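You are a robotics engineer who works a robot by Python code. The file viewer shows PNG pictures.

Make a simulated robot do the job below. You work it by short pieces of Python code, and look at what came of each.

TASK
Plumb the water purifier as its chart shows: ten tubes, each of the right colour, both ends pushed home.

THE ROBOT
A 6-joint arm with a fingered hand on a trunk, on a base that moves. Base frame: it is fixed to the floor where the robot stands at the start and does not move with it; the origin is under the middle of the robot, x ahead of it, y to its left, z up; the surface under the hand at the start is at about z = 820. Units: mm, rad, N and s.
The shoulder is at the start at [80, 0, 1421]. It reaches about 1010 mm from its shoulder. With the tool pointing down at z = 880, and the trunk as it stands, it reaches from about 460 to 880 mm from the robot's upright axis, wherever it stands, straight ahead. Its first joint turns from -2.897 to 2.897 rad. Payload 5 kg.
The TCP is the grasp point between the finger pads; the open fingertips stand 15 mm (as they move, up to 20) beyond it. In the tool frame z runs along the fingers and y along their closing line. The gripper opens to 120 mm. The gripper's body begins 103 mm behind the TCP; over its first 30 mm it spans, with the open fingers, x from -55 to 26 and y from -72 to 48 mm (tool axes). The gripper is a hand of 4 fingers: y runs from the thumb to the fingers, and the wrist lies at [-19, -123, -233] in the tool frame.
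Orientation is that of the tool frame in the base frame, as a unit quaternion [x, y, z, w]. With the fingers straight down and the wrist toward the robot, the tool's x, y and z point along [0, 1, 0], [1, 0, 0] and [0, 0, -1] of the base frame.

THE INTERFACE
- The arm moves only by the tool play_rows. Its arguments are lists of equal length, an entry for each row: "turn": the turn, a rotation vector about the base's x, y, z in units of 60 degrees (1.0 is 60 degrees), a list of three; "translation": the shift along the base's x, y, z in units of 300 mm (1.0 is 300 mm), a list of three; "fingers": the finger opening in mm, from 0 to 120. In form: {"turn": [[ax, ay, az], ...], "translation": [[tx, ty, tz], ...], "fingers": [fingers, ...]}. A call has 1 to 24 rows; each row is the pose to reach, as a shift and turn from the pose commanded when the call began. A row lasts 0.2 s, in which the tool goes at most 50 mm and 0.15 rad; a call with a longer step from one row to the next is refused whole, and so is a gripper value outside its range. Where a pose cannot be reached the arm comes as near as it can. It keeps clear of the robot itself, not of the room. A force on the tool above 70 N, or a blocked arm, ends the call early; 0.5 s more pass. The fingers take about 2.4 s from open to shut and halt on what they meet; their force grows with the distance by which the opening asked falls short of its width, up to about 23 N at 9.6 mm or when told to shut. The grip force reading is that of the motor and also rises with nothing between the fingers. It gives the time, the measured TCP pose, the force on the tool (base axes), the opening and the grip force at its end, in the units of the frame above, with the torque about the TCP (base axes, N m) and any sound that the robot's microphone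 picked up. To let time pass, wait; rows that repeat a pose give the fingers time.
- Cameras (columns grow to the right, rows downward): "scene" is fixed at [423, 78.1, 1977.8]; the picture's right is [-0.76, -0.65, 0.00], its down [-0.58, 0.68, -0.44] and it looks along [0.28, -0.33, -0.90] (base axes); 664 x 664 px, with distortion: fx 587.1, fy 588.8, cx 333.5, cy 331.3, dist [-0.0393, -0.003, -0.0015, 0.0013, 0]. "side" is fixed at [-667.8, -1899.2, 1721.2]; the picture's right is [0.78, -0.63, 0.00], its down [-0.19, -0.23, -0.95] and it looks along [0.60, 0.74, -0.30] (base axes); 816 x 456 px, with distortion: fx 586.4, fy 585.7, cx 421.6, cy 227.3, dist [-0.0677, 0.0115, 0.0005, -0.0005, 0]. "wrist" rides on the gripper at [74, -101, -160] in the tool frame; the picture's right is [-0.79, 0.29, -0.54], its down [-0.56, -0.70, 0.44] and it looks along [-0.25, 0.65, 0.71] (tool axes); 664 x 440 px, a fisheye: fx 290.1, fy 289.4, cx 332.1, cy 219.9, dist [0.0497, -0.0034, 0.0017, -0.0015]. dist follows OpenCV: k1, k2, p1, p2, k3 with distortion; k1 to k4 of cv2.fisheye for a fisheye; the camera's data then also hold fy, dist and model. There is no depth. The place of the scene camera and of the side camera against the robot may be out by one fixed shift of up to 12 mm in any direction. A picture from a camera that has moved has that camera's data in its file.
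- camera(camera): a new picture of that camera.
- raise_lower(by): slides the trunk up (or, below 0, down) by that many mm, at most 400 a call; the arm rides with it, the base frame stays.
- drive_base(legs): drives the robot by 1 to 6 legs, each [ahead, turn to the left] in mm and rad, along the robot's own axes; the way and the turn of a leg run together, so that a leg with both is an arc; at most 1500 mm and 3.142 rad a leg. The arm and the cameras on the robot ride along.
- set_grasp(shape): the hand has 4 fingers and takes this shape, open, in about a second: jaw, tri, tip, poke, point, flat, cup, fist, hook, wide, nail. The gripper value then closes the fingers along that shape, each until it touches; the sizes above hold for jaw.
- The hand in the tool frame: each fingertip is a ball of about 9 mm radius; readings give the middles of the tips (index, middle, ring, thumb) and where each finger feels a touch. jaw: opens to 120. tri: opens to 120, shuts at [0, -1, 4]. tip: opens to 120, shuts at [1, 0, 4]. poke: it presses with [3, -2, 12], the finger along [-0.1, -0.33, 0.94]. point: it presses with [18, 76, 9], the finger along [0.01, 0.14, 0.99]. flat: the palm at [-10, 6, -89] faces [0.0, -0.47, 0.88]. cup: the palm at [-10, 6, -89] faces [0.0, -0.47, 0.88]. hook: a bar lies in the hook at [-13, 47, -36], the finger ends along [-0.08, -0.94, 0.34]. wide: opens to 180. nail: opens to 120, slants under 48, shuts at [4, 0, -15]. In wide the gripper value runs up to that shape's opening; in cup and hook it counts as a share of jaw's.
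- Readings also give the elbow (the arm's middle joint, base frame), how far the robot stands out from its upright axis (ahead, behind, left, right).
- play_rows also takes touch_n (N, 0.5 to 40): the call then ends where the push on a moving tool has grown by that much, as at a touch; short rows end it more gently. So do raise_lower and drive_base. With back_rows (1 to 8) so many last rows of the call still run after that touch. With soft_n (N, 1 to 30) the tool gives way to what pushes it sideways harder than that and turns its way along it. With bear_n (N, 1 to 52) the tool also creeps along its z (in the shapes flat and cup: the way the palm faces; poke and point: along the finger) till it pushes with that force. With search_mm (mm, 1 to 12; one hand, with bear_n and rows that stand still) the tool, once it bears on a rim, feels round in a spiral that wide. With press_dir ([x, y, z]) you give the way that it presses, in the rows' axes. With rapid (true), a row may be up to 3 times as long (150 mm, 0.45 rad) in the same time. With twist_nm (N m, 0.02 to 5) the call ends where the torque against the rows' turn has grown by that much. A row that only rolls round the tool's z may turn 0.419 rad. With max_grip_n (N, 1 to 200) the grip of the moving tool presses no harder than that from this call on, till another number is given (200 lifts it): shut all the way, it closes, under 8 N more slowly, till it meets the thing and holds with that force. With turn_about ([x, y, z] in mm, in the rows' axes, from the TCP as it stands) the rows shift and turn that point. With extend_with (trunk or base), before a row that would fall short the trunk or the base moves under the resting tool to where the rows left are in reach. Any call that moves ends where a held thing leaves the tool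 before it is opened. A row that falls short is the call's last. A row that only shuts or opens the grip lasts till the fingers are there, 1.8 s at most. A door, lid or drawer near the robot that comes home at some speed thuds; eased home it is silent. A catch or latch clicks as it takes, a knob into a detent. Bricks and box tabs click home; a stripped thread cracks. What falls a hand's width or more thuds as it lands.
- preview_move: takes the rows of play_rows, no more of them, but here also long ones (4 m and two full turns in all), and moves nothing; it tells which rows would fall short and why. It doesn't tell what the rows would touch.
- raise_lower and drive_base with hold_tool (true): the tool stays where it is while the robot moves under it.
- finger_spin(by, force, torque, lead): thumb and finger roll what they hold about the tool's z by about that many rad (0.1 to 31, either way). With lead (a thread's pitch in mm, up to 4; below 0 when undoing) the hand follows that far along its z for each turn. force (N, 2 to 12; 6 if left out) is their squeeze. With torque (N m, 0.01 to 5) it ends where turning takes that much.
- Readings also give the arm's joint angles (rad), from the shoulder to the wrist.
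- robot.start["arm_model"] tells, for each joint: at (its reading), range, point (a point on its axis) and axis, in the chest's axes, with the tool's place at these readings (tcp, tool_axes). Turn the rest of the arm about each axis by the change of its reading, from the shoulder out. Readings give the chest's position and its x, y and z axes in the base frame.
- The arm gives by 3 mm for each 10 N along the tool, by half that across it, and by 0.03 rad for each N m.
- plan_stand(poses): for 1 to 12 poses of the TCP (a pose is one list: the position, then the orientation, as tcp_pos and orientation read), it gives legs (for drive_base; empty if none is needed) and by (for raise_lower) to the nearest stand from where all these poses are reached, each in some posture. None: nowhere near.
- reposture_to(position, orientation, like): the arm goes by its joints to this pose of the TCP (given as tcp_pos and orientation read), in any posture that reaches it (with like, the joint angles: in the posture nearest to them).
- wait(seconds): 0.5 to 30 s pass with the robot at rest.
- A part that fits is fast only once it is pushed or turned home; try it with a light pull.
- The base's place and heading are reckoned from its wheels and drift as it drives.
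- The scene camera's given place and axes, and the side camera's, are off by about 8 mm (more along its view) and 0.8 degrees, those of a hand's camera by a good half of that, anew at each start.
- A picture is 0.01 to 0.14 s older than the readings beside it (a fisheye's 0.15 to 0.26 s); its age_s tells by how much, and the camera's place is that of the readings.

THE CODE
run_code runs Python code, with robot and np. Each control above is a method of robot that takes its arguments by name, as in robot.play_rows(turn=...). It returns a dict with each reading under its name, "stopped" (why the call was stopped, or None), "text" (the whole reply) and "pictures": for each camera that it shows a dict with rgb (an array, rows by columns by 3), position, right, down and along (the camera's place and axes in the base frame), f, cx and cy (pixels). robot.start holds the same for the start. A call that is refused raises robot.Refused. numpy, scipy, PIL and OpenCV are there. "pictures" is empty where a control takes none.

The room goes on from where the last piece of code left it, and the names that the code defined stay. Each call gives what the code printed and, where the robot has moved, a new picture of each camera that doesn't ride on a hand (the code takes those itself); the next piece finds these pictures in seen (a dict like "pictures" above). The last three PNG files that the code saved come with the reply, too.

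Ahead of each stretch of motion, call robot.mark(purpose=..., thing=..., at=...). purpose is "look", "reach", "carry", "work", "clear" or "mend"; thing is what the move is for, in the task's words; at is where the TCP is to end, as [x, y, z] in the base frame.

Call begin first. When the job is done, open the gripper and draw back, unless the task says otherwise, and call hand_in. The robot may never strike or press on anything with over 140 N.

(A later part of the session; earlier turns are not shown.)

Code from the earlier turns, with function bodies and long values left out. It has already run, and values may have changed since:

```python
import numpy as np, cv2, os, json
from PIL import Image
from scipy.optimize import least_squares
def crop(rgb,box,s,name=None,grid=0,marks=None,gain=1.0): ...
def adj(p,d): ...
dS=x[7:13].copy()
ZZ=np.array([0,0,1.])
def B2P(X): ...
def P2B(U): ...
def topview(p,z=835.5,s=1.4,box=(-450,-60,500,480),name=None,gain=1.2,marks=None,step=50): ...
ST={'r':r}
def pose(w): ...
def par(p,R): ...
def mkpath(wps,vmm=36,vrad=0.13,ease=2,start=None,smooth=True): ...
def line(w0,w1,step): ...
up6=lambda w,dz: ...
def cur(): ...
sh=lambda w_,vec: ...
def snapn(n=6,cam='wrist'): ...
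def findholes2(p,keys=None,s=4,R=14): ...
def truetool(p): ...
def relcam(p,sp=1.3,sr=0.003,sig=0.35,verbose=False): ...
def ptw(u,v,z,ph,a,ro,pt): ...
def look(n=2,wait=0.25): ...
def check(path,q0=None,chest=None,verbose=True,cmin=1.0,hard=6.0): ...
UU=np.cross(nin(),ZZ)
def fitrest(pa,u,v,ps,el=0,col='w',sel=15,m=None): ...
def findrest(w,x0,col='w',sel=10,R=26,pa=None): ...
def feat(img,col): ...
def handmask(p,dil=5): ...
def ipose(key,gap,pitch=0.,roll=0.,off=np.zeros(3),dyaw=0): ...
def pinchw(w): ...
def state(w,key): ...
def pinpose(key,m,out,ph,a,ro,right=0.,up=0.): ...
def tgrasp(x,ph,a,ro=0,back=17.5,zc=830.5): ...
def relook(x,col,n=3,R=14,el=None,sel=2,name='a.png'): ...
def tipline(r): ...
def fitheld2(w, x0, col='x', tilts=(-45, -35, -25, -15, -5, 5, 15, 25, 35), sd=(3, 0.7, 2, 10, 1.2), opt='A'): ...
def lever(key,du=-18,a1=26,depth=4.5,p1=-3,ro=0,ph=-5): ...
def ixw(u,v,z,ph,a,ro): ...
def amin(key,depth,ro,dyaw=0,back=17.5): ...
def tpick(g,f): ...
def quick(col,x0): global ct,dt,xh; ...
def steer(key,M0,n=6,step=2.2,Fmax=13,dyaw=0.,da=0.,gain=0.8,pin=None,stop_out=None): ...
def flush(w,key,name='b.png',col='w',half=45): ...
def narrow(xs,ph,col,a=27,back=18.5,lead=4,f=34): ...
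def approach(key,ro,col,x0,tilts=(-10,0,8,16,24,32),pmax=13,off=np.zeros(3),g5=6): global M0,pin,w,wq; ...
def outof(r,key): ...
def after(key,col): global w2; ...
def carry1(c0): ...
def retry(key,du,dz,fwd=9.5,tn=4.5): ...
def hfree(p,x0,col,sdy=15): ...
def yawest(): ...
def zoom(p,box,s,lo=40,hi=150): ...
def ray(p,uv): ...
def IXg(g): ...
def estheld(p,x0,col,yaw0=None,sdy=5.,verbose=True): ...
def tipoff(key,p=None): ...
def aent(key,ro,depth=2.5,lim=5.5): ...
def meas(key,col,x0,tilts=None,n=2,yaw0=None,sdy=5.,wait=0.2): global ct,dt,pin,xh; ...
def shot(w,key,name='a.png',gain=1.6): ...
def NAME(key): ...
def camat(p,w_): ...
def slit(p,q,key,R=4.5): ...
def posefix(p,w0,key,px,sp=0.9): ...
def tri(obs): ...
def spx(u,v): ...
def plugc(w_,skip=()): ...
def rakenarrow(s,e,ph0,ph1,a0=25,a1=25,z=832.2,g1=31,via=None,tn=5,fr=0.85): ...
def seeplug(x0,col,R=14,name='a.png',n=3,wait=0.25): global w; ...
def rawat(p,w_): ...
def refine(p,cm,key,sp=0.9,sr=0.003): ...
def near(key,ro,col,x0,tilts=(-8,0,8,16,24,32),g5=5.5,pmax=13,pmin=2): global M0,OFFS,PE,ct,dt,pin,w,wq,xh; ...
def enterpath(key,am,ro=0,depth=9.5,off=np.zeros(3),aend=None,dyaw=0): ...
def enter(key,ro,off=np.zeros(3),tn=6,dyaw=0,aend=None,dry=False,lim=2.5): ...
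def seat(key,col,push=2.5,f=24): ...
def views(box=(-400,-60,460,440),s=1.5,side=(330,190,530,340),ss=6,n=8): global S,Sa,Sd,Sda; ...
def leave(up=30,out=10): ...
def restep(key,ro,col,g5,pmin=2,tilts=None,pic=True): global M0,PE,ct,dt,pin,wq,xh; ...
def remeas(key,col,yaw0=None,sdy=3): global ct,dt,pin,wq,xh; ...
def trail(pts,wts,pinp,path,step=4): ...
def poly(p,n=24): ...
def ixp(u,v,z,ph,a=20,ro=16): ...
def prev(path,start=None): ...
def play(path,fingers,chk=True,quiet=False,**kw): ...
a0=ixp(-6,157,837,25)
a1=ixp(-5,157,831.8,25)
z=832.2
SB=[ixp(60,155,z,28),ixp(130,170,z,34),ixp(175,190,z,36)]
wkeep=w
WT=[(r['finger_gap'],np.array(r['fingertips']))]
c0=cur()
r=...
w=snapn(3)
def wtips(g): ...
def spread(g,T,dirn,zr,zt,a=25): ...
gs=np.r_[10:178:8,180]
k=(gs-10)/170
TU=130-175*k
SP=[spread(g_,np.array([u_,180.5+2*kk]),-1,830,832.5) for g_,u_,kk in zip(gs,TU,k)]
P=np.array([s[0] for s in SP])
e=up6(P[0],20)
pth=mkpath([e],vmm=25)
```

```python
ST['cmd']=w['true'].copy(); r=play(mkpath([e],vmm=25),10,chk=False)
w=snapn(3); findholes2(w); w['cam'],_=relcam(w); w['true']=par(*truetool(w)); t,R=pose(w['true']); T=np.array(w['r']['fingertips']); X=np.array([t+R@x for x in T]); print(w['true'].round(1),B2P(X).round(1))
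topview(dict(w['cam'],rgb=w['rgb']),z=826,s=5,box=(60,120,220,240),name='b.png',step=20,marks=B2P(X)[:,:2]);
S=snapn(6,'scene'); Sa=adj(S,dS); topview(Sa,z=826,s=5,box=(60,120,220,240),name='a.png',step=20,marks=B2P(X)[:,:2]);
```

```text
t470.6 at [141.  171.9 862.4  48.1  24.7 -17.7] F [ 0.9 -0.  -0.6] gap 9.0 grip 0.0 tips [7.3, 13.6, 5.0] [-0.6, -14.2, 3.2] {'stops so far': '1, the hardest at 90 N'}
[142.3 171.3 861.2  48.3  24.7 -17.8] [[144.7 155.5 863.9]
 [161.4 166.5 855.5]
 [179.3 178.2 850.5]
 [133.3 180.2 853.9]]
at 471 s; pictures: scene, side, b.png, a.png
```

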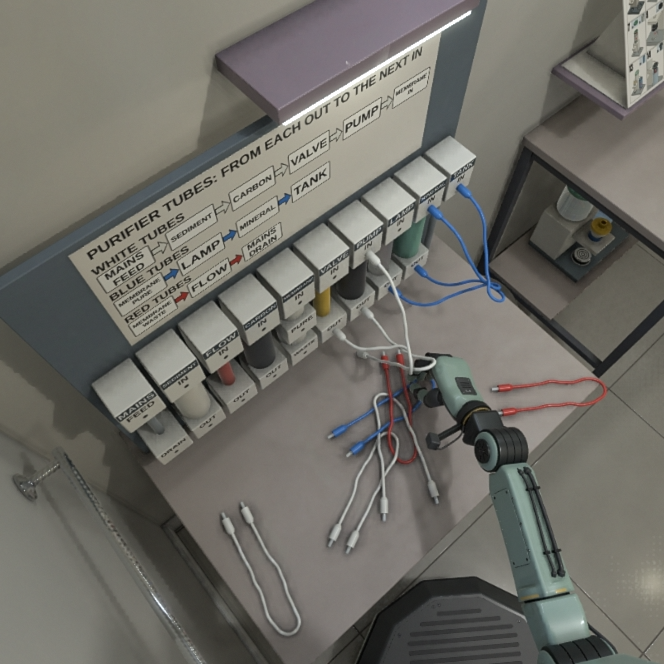

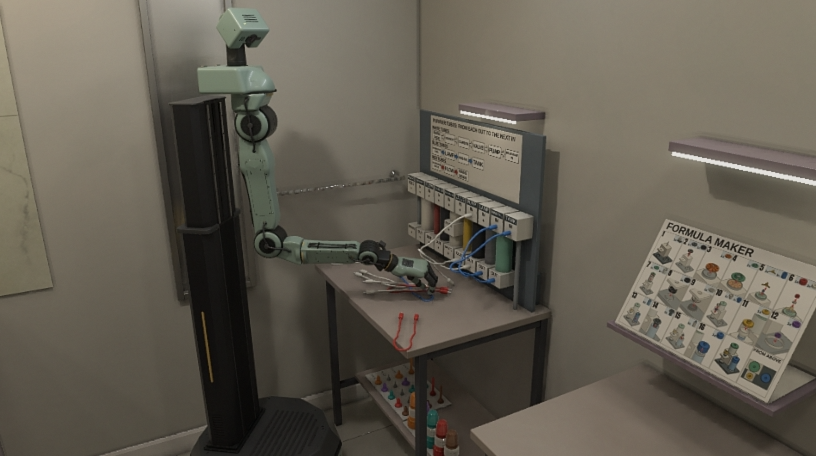

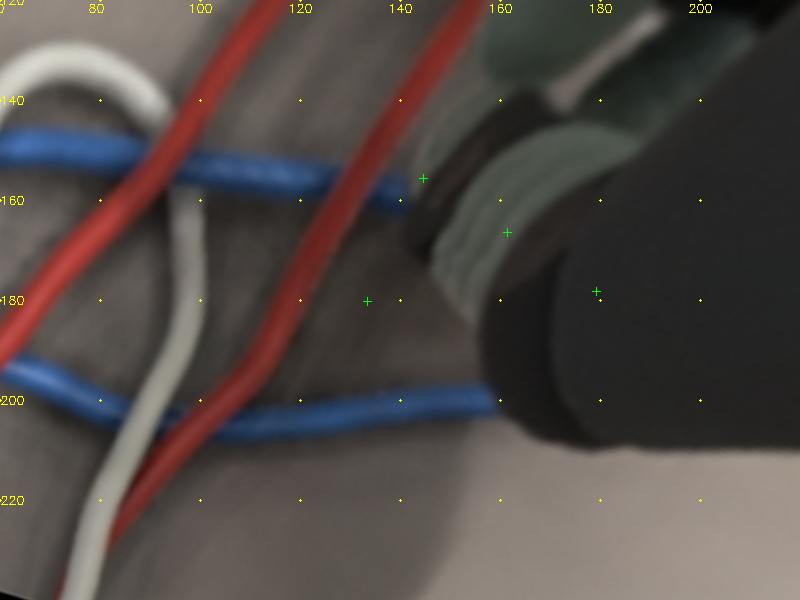

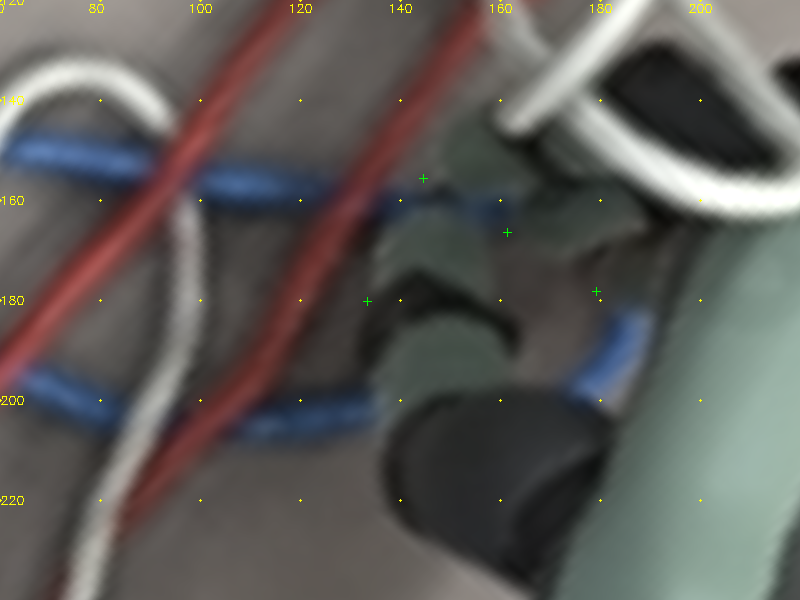

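```python
import inspect,time
print(ST)
print(np.round(P,1));print(gs)
views()
```

```text
{'r': {'stopped': None, 'text': "time: 470.6\ntcp_pos: [578.9, -358.8, 862.4]\norientation: [0.895, 0.363, 0.25, 0.068]\nwrist_force: [-0.1, -0.9, -0.6]\nft_torque: [0.0, 0.02, -0.01]\nfinger_gap: 9.0\ngrasp_force: 0.0\nshape: wide\nfingertips: [[7.3, 13.6, 5.0], [-14.4, 13.8, 4.8], [-36.0, 15.3, 1.2], [-0.6, -14.2, 3.2]]\njoint angles: [-0.11, -0.054, 0.0, 1.62, 0.333, -0.562, 0.089]\nelbow: [111.1, -83.8, 1062.1]\njoints allow a turn about the tool's z of: [0.0, 0.0]\ntrunk travel left (down, up): [-747.0, 93.0]\nrobot x, y, heading: [40.7, -21.0, -0.789]\nstands out: [673.0, 296.0, 338.0, 338.0]\nchest position: [42.0, -17.7, 1468.1]\nchest axes: [[0.7066, -0.7076, 0.0], [0.7076, 0.7066, -0.0001], [0.0001, 0.0, 1.0]]\nstops so far: 1, the hardest at 90 N", 'time': 470.6, 'tcp_pos': [578.9, -358.8, 862.4], 'orientation': [0.895, 0.363, 0.25, 0.068], 'wrist_force': [-0.1, -0.9, -0.6], 'ft_torque': [0.0, 0.02, -0.01], 'finger_gap': 9.0, 'grasp_force': 0.0, 'shape': 'wide', 'fingertips': [[7.3, 13.6, 5.0], [-14.4, 13.8, 4.8], [-36.0, 15.3, 1.2], [-0.6, -14.2, 3.2]], 'joint angles': [-0.11, -0.054, 0.0, 1.62, 0.333, -0.562, 0.089], 'elbow': [111.1, -83.8, 1062.1], "joints allow a turn about the tool's z of": [0.0, 0.0], 'trunk travel left (down, up)': [-747.0, 93.0], 'robot x, y, heading': [40.7, -21.0, -0.789], 'stands out': [673.0, 296.0, 338.0, 338.0], 'chest position': [42.0, -17.7, 1468.1], 'chest axes': [[0.7066, -0.7076, 0.0], [0.7076, 0.7066, -0.0001], [0.0001, 0.0, 1.0]], 'stops so far': '1, the hardest at 90 N', 'pictures': {}}, 'f': np.float64(10.0), 'cmd': array([140.  , 171.86, 860.48,  48.07,  25.  , -17.89])}
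[[140.  171.9 840.5  48.1  25.  -17.9]
 [135.8 170.2 840.6  42.1  25.  -14.5]
 [131.7 169.  840.7  37.1  25.  -12.2]
 [127.7 168.1 840.8  33.1  25.  -10.6]
 [123.6 167.5 840.8  29.8  25.   -9.3]
 [119.7 167.  840.8  27.   25.   -8.4]
 [115.7 166.6 840.7  24.5  25.   -7.6]
 [111.8 166.3 840.6  22.5  25.   -6.9]
 [107.8 166.1 840.5  20.8  25.   -6.4]
 [103.7 165.9 840.4  19.3  25.   -6. ]
 [ 99.7 165.7 840.3  18.   25.   -5.5]
 [ 95.7 165.7 840.2  16.8  25.   -5.2]
 [ 91.7 165.6 840.1  15.8  25.   -4.8]
 [ 87.7 165.5 840.   14.9  25.   -4.6]
 [ 83.6 165.4 839.8  14.1  25.   -4.3]
 [ 79.2 164.4 837.8  13.5  25.   -4.3]
 [ 74.8 163.4 835.8  12.8  25.   -4.2]
 [ 70.4 162.4 833.8  12.3  25.   -4.2]
 [ 66.  161.3 831.8  11.7  25.   -4.1]
 [ 61.8 160.  829.1  11.4  25.   -4. ]
 [ 57.6 158.4 826.2  11.   25.   -3.8]
 [ 51.4 156.8 823.1  10.7  25.   -3.6]]
[ 10  18  26  34  42  50  58  66  74  82  90  98 106 114 122 130 138 146 154 162 170 180]
at 471 s; pictures: b.png, c.png
```

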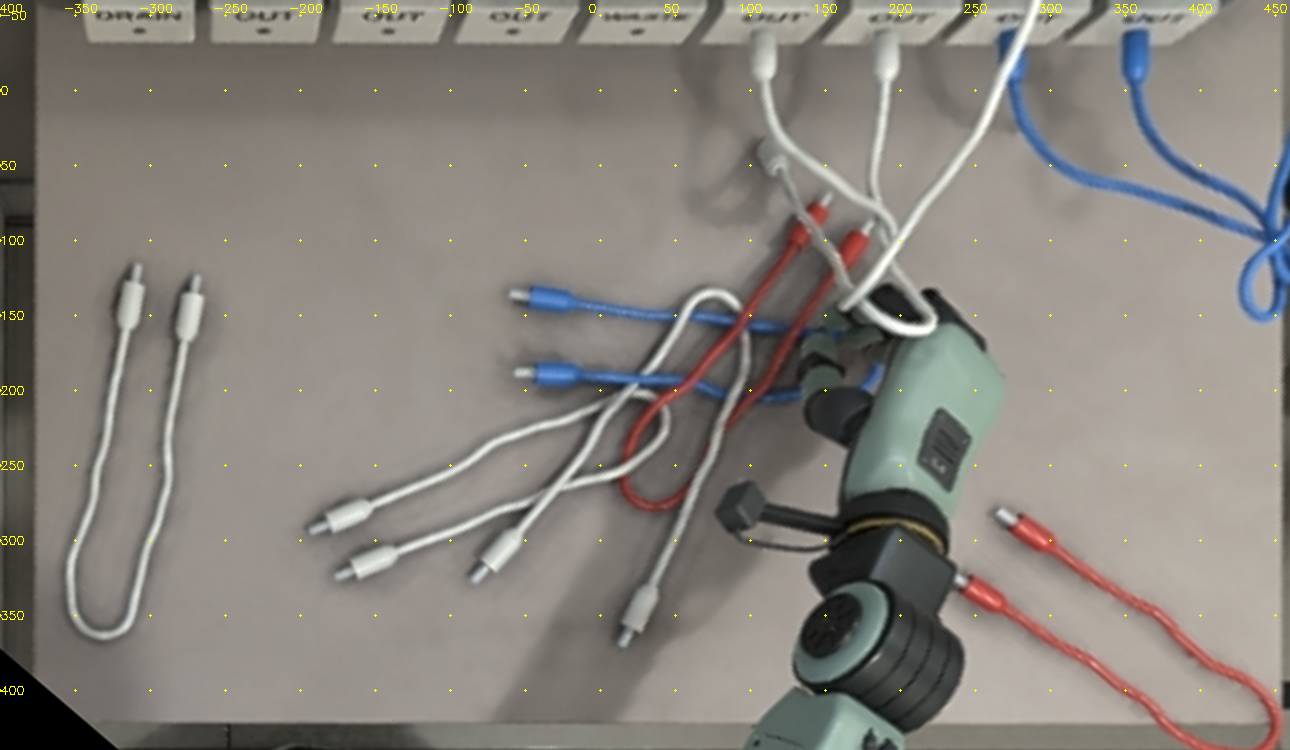

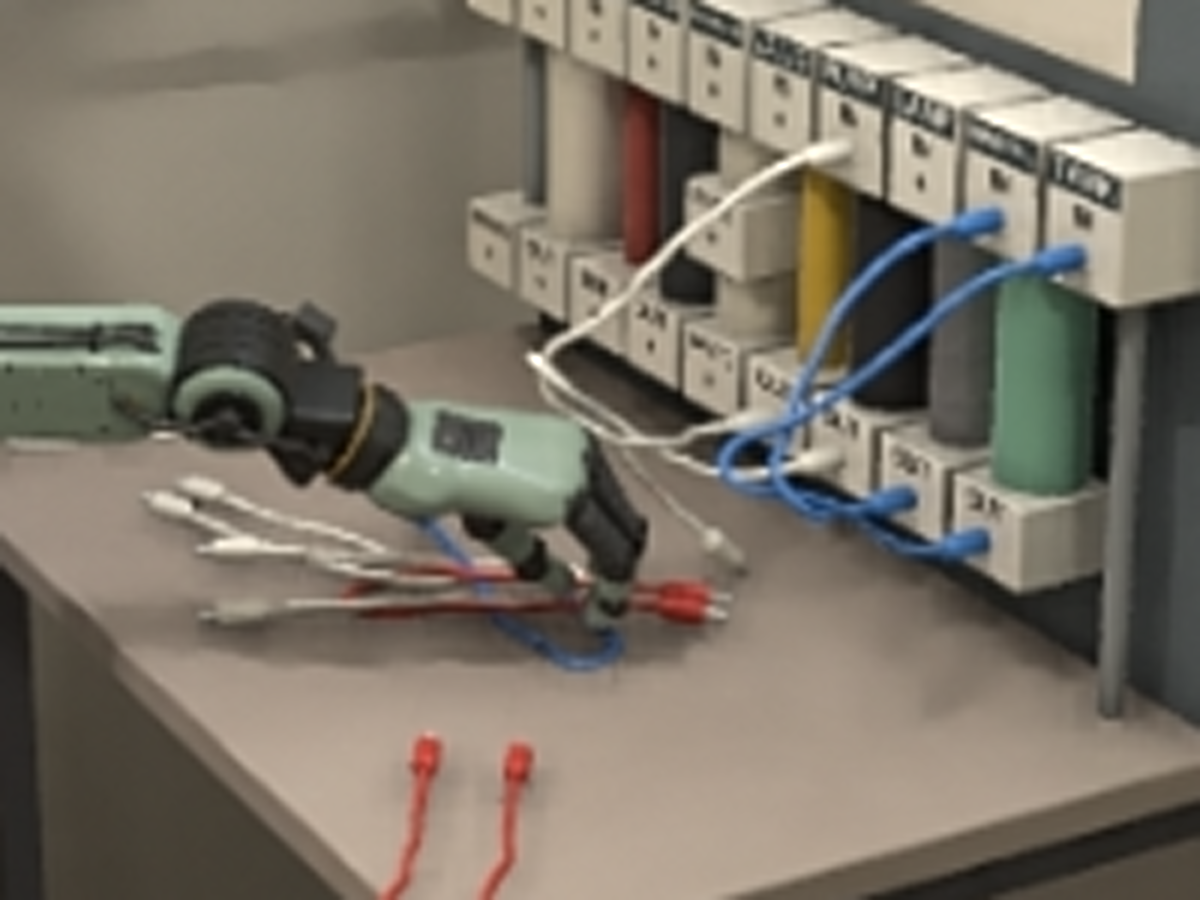

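```python
w=look(3,0.1)
Image.fromarray(crop(w['rgb'],(230,130,530,380),4,gain=1.4)).save('a.png')
t,Rm=pose(w['true']); T=np.array(w['r']['fingertips']); print([B2P(t+Rm@x).round(1) for x in T])
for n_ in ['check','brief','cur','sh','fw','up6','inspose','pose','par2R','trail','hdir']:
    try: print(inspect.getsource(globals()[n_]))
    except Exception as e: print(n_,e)
```

```text
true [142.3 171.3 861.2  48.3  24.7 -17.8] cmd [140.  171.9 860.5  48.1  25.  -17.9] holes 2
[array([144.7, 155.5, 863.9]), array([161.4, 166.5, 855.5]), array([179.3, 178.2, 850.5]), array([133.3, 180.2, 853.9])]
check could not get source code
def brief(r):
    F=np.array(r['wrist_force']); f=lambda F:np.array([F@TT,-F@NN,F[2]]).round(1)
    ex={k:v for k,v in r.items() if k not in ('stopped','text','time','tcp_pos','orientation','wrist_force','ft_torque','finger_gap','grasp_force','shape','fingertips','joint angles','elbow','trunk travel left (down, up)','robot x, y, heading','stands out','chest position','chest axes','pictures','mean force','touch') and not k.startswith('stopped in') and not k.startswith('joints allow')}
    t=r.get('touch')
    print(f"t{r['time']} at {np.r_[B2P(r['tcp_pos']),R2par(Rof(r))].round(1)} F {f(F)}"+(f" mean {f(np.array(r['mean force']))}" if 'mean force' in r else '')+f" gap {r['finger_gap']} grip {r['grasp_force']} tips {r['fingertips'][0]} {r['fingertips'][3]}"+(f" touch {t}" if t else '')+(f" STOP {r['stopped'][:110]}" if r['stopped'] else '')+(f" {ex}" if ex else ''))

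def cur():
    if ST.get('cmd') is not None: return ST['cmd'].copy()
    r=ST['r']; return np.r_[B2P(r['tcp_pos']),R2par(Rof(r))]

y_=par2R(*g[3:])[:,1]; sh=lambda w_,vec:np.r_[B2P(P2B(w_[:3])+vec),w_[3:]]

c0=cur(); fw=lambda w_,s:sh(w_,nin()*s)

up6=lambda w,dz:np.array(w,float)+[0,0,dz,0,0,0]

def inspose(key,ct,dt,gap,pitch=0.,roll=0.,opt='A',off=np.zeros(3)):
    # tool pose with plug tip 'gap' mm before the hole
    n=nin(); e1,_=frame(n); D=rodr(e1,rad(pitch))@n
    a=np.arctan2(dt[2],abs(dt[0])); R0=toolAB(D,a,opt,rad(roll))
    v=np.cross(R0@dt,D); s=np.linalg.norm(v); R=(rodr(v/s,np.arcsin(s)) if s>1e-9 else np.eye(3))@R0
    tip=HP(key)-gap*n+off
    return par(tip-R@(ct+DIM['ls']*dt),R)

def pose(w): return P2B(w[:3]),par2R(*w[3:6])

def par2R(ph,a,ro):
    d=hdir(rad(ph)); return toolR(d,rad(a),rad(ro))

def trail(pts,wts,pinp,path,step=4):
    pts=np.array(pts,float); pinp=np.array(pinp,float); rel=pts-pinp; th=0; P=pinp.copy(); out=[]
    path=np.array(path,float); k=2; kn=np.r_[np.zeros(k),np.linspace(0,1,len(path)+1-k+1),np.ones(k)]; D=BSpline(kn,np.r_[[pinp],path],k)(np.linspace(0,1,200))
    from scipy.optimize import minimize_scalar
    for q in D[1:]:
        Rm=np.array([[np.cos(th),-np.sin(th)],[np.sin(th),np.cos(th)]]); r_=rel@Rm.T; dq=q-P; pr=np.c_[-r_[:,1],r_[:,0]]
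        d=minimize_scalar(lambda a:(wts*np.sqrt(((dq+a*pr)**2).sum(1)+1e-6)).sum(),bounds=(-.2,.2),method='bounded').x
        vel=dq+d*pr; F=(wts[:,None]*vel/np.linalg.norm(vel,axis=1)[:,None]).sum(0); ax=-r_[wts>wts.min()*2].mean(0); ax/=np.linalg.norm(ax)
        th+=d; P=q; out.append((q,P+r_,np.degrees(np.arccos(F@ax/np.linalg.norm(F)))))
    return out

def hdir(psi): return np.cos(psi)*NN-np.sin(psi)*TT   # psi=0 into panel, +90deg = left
at 471 s; pictures: a.png
```

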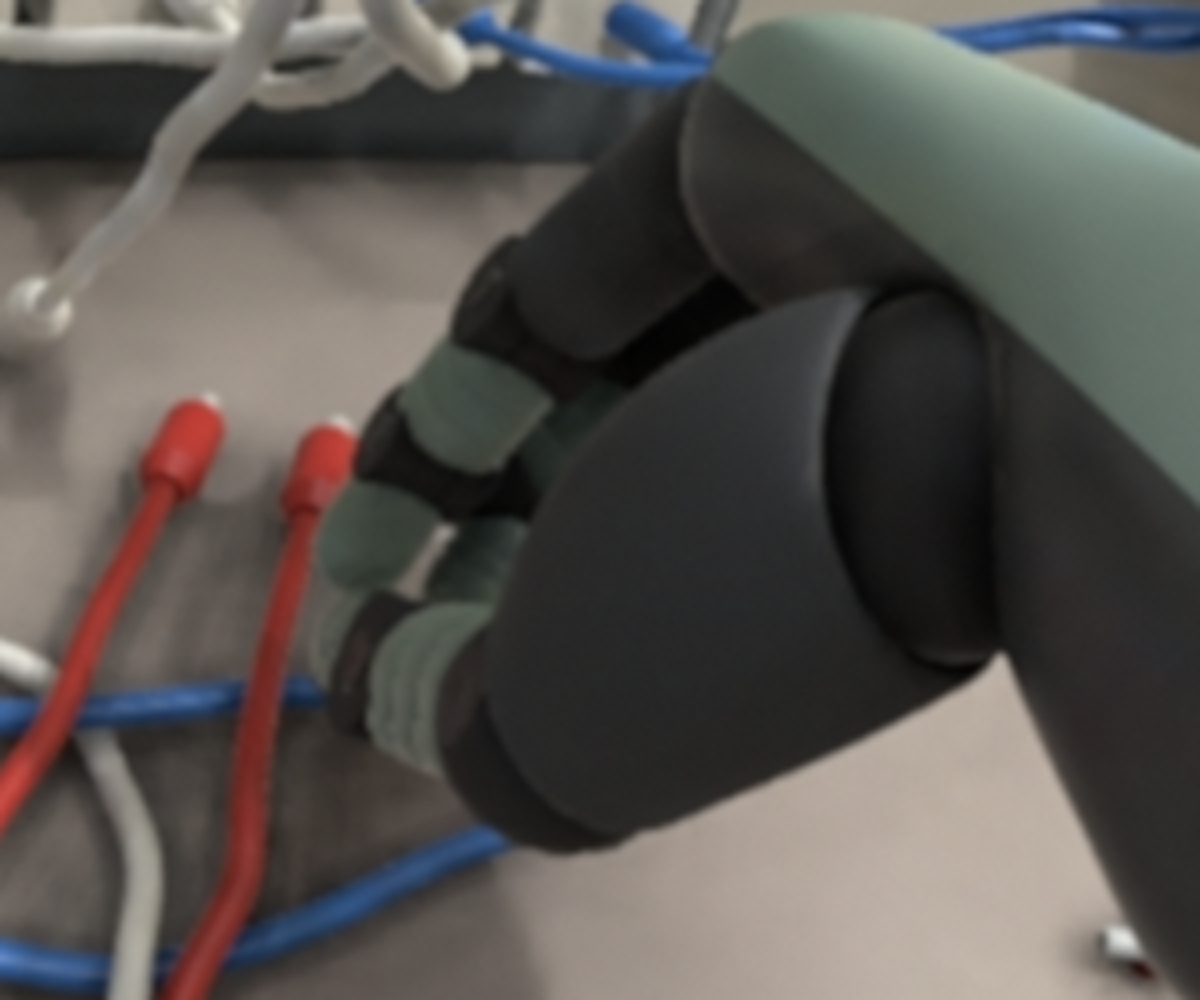

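```python
ST['cmd']=w['true'].copy()
P0=np.array(P); P0[:,0]-=1.0
robot.mark(purpose='work',thing='blue tube: free it from the heap',at=P2B(P0[-1][:3]).tolist())
r=play(line(cur(),P0[0],3),10,touch_n=5,chk=False)
print(r['stopped'])
w=look(2,0.2); t,Rm=pose(w['true']); T=np.array(w['r']['fingertips']); print([B2P(t+Rm@x).round(1) for x in T])
Image.fromarray(crop(w['rgb'],(230,130,530,380),4,gain=1.4)).save('a.png')
views(box=(-200,0,330,400),s=2,side=(370,250,500,330),ss=8)
```

```text
t472.3 at [139.6 171.7 840.9  48.   24.7 -17.8] F [-0.   0.4  2.2] gap 8.4 grip 0.0 tips [7.9, 13.6, 5.4] [0.6, -14.9, 4.5] touch [None, None, [-39.9, 12.8, 10.2], None] {'stops so far': '1, the hardest at 90 N'}
None
true [138.8 171.9 841.9  48.   24.9 -18. ] cmd [139.  171.9 840.5  48.1  25.  -17.9] holes 2
[array([140.7, 155.6, 844.6]), array([157.9, 167.2, 836.3]), array([175.2, 180. , 831.9]), array([128.3, 179.9, 833.7])]
at 472 s; pictures: scene, side, a.png, b.png, c.png
```

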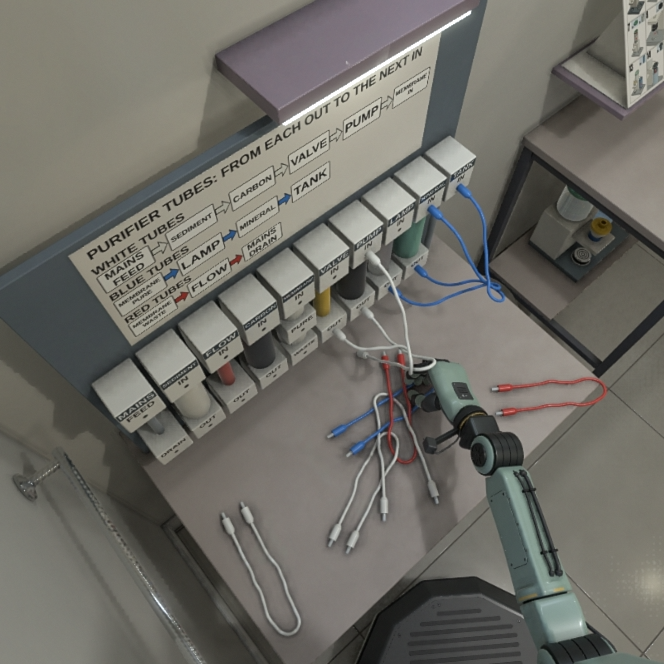

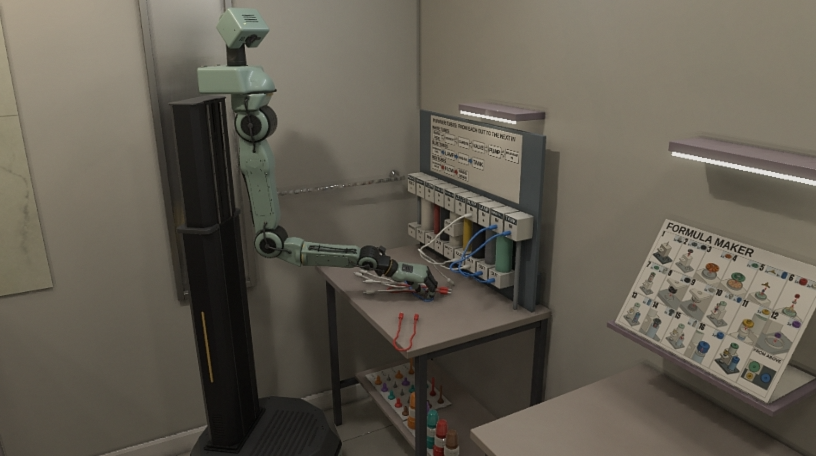

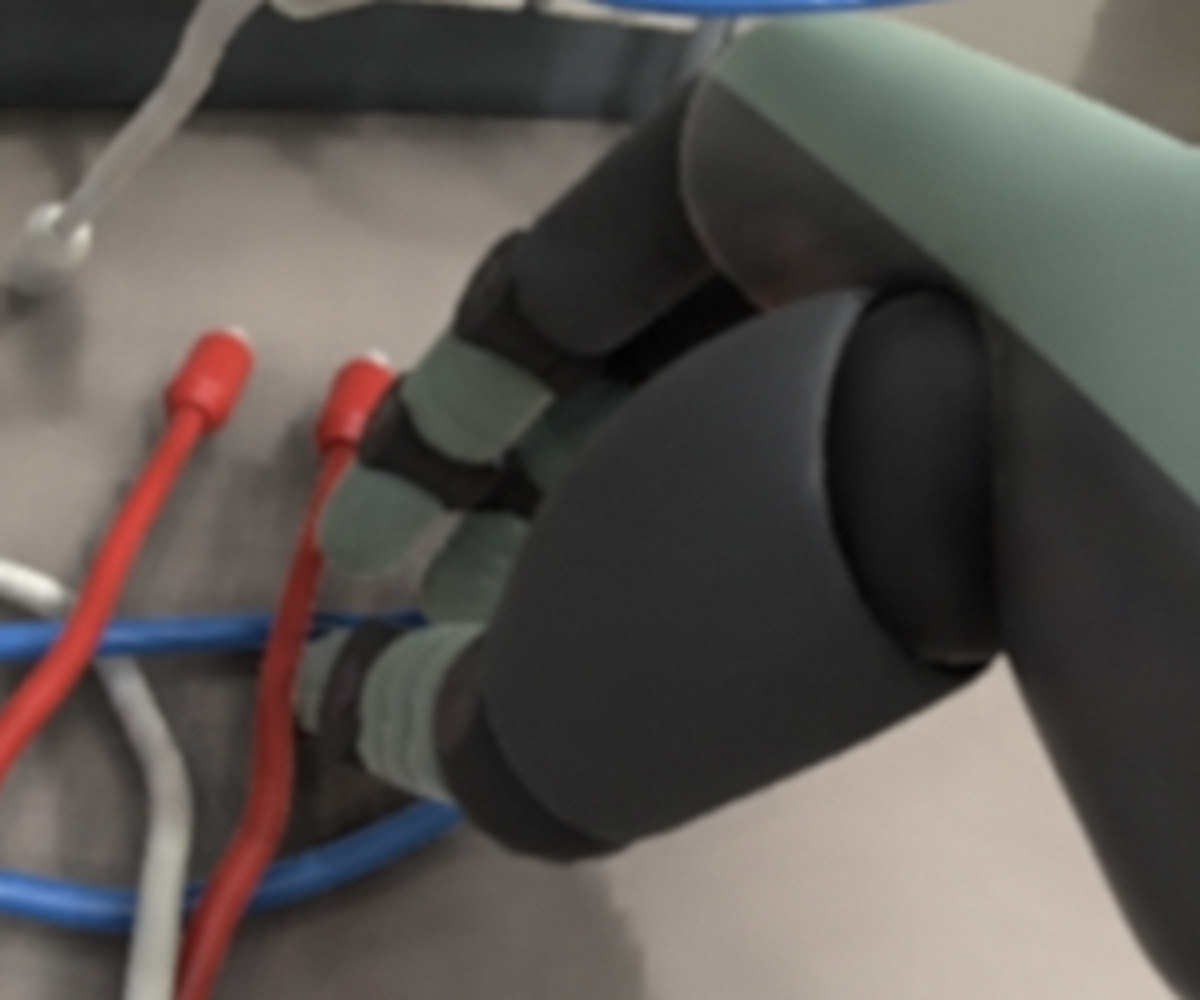

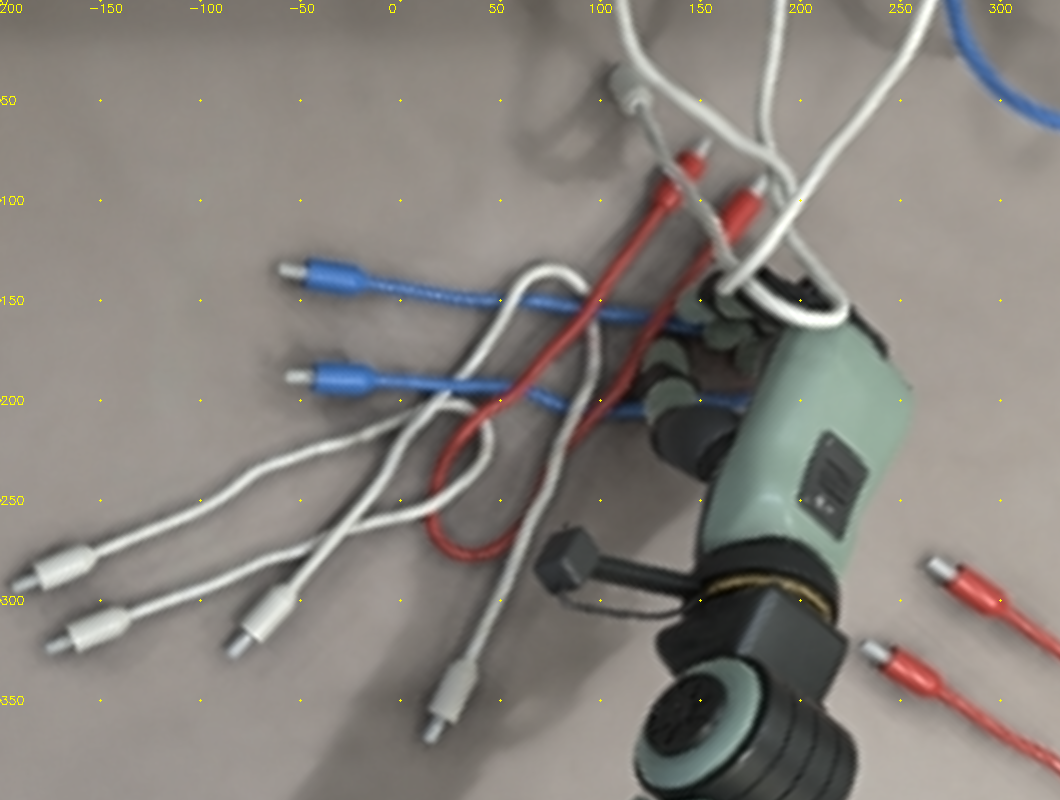

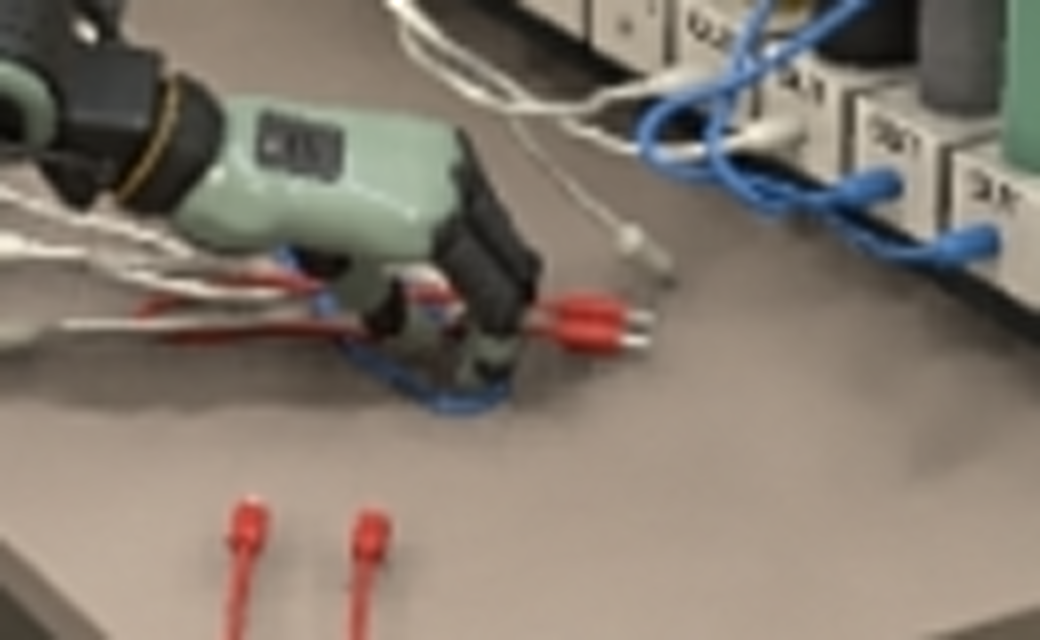

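```python
P0[:,2]+=0.5
r=play(P0[1:15],[float(x) for x in gs[1:15]],chk=False)
w=look(2,0.2); t,Rm=pose(cur()); T=np.array(w['r']['fingertips']); print([B2P(t+Rm@x).round(1) for x in T])
Image.fromarray(crop(w['rgb'],(130,100,530,440),3,gain=1.4)).save('a.png')
views(box=(-250,0,330,420),s=2,side=(350,240,500,330),ss=8)
```

```text
t475.6 at [ 81.7 166.7 840.   13.9  25.   -4.4] F [ 0.6 -0.7 -0.2] gap 103.9 grip 0.0 tips [8.0, 58.7, 4.9] [1.1, -65.7, 3.1] {'stops so far': '1, the hardest at 90 N'}
true [ 81.4 165.7 839.3  14.   25.2  -4.4] cmd [ 82.6 165.4 840.3  14.1  25.   -4.3] holes 1
[array([137.1, 142.1, 843.7]), array([148.2, 159.9, 835.7]), array([154.7, 181.7, 830.1]), array([ 18.7, 179.2, 833.1])]
at 477 s; pictures: scene, side, a.png, b.png, c.png
```

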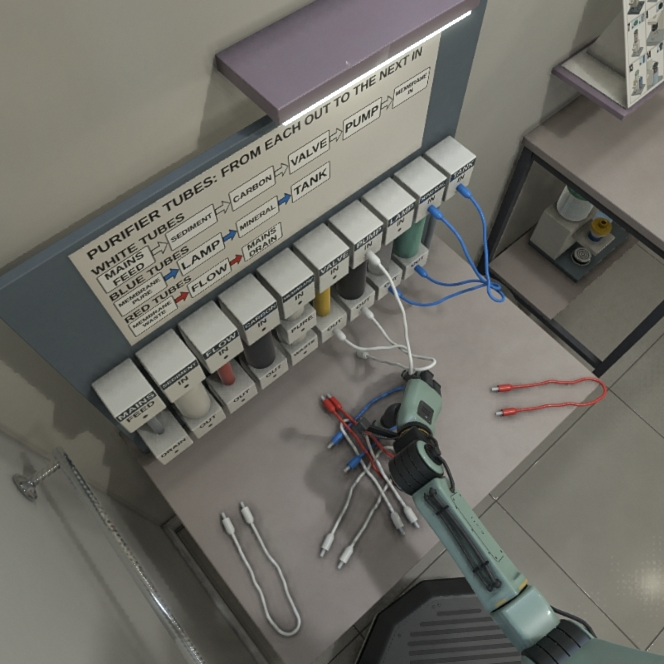

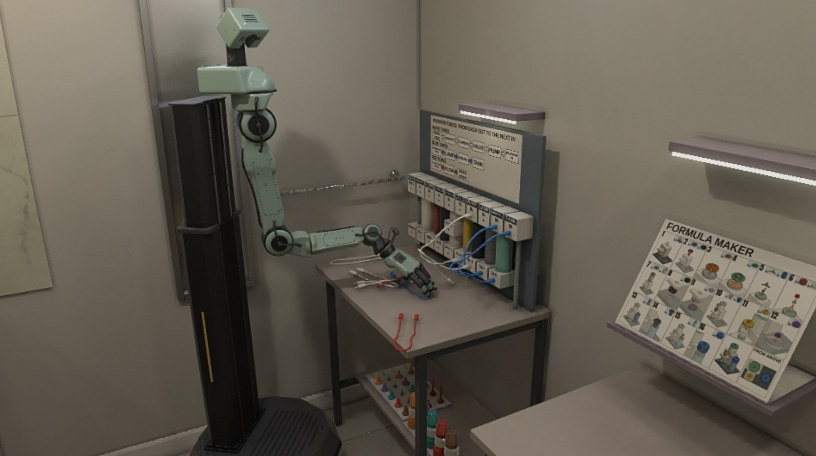

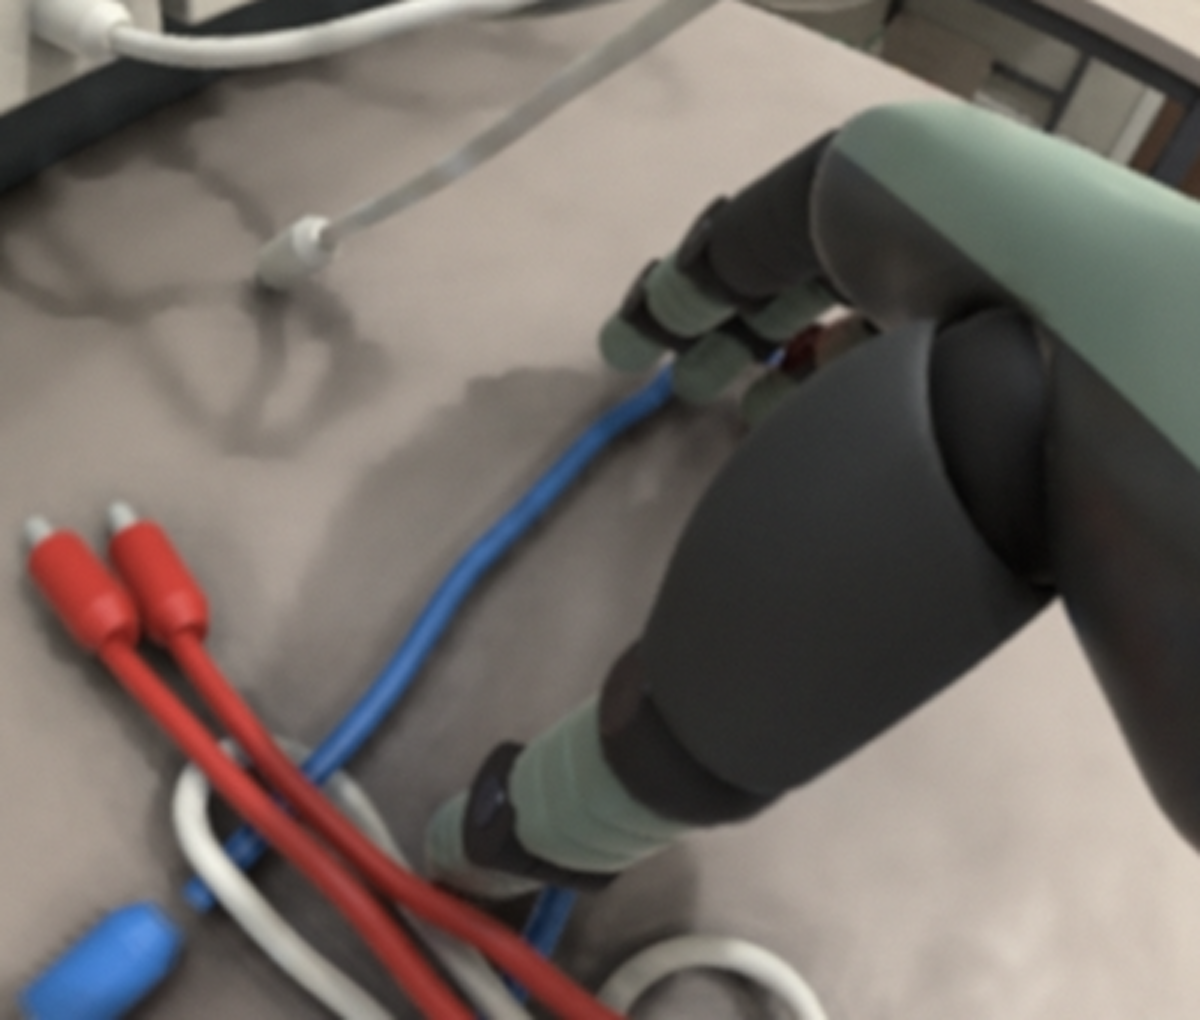

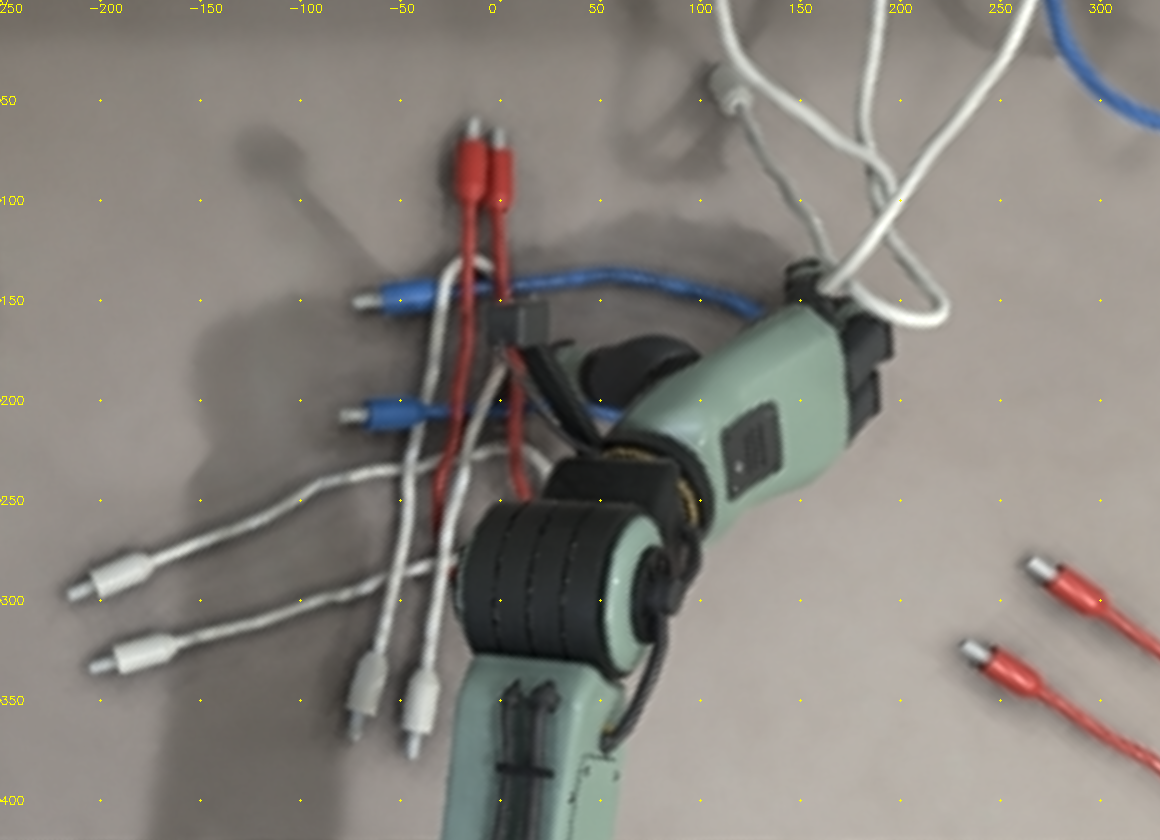

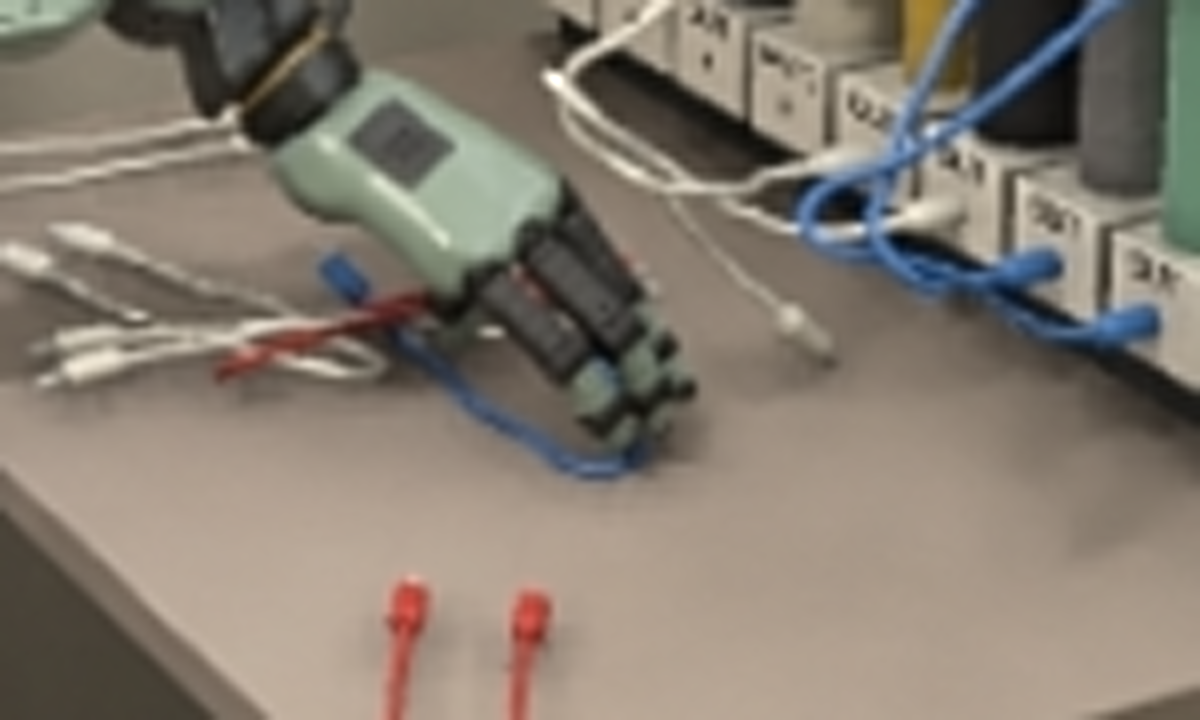

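```python
print(w['r']['finger_gap'],w['r'].get('touch'))
r=play(np.r_[P0[15:],P0[-1:]],[float(x) for x in gs[15:]]+[180.],chk=False)
w=look(2,0.2); t,Rm=pose(cur()); T=np.array(w['r']['fingertips']); print([B2P(t+Rm@x).round(1) for x in T],w['r']['finger_gap'])
Image.fromarray(crop(w['rgb'],(60,100,530,440),2.5,gain=1.4)).save('a.png')
views(box=(-250,0,330,420),s=2,side=(350,240,500,330),ss=8)
```

```text
103.9 None
t479.5 at [ 50.2 155.9 825.1  10.6  24.9  -3.8] F [ 0.8  0.4 -1.3] gap 179.2 grip 0.0 tips [8.3, 97.3, -17.8] [0.0, -100.5, -20.2] {'stops so far': '1, the hardest at 90 N'}
true [ 48.7 156.6 824.2  10.3  24.9  -3.8] cmd [ 50.4 156.8 823.6  10.7  25.   -3.6] holes 1
[array([144.6, 139. , 849.4]), array([150.3, 159.4, 840.5]), array([157.9, 181.8, 838.7]), array([-47.7, 184.1, 835.6])] 179.2
at 480 s; pictures: scene, side, a.png, b.png, c.png
```

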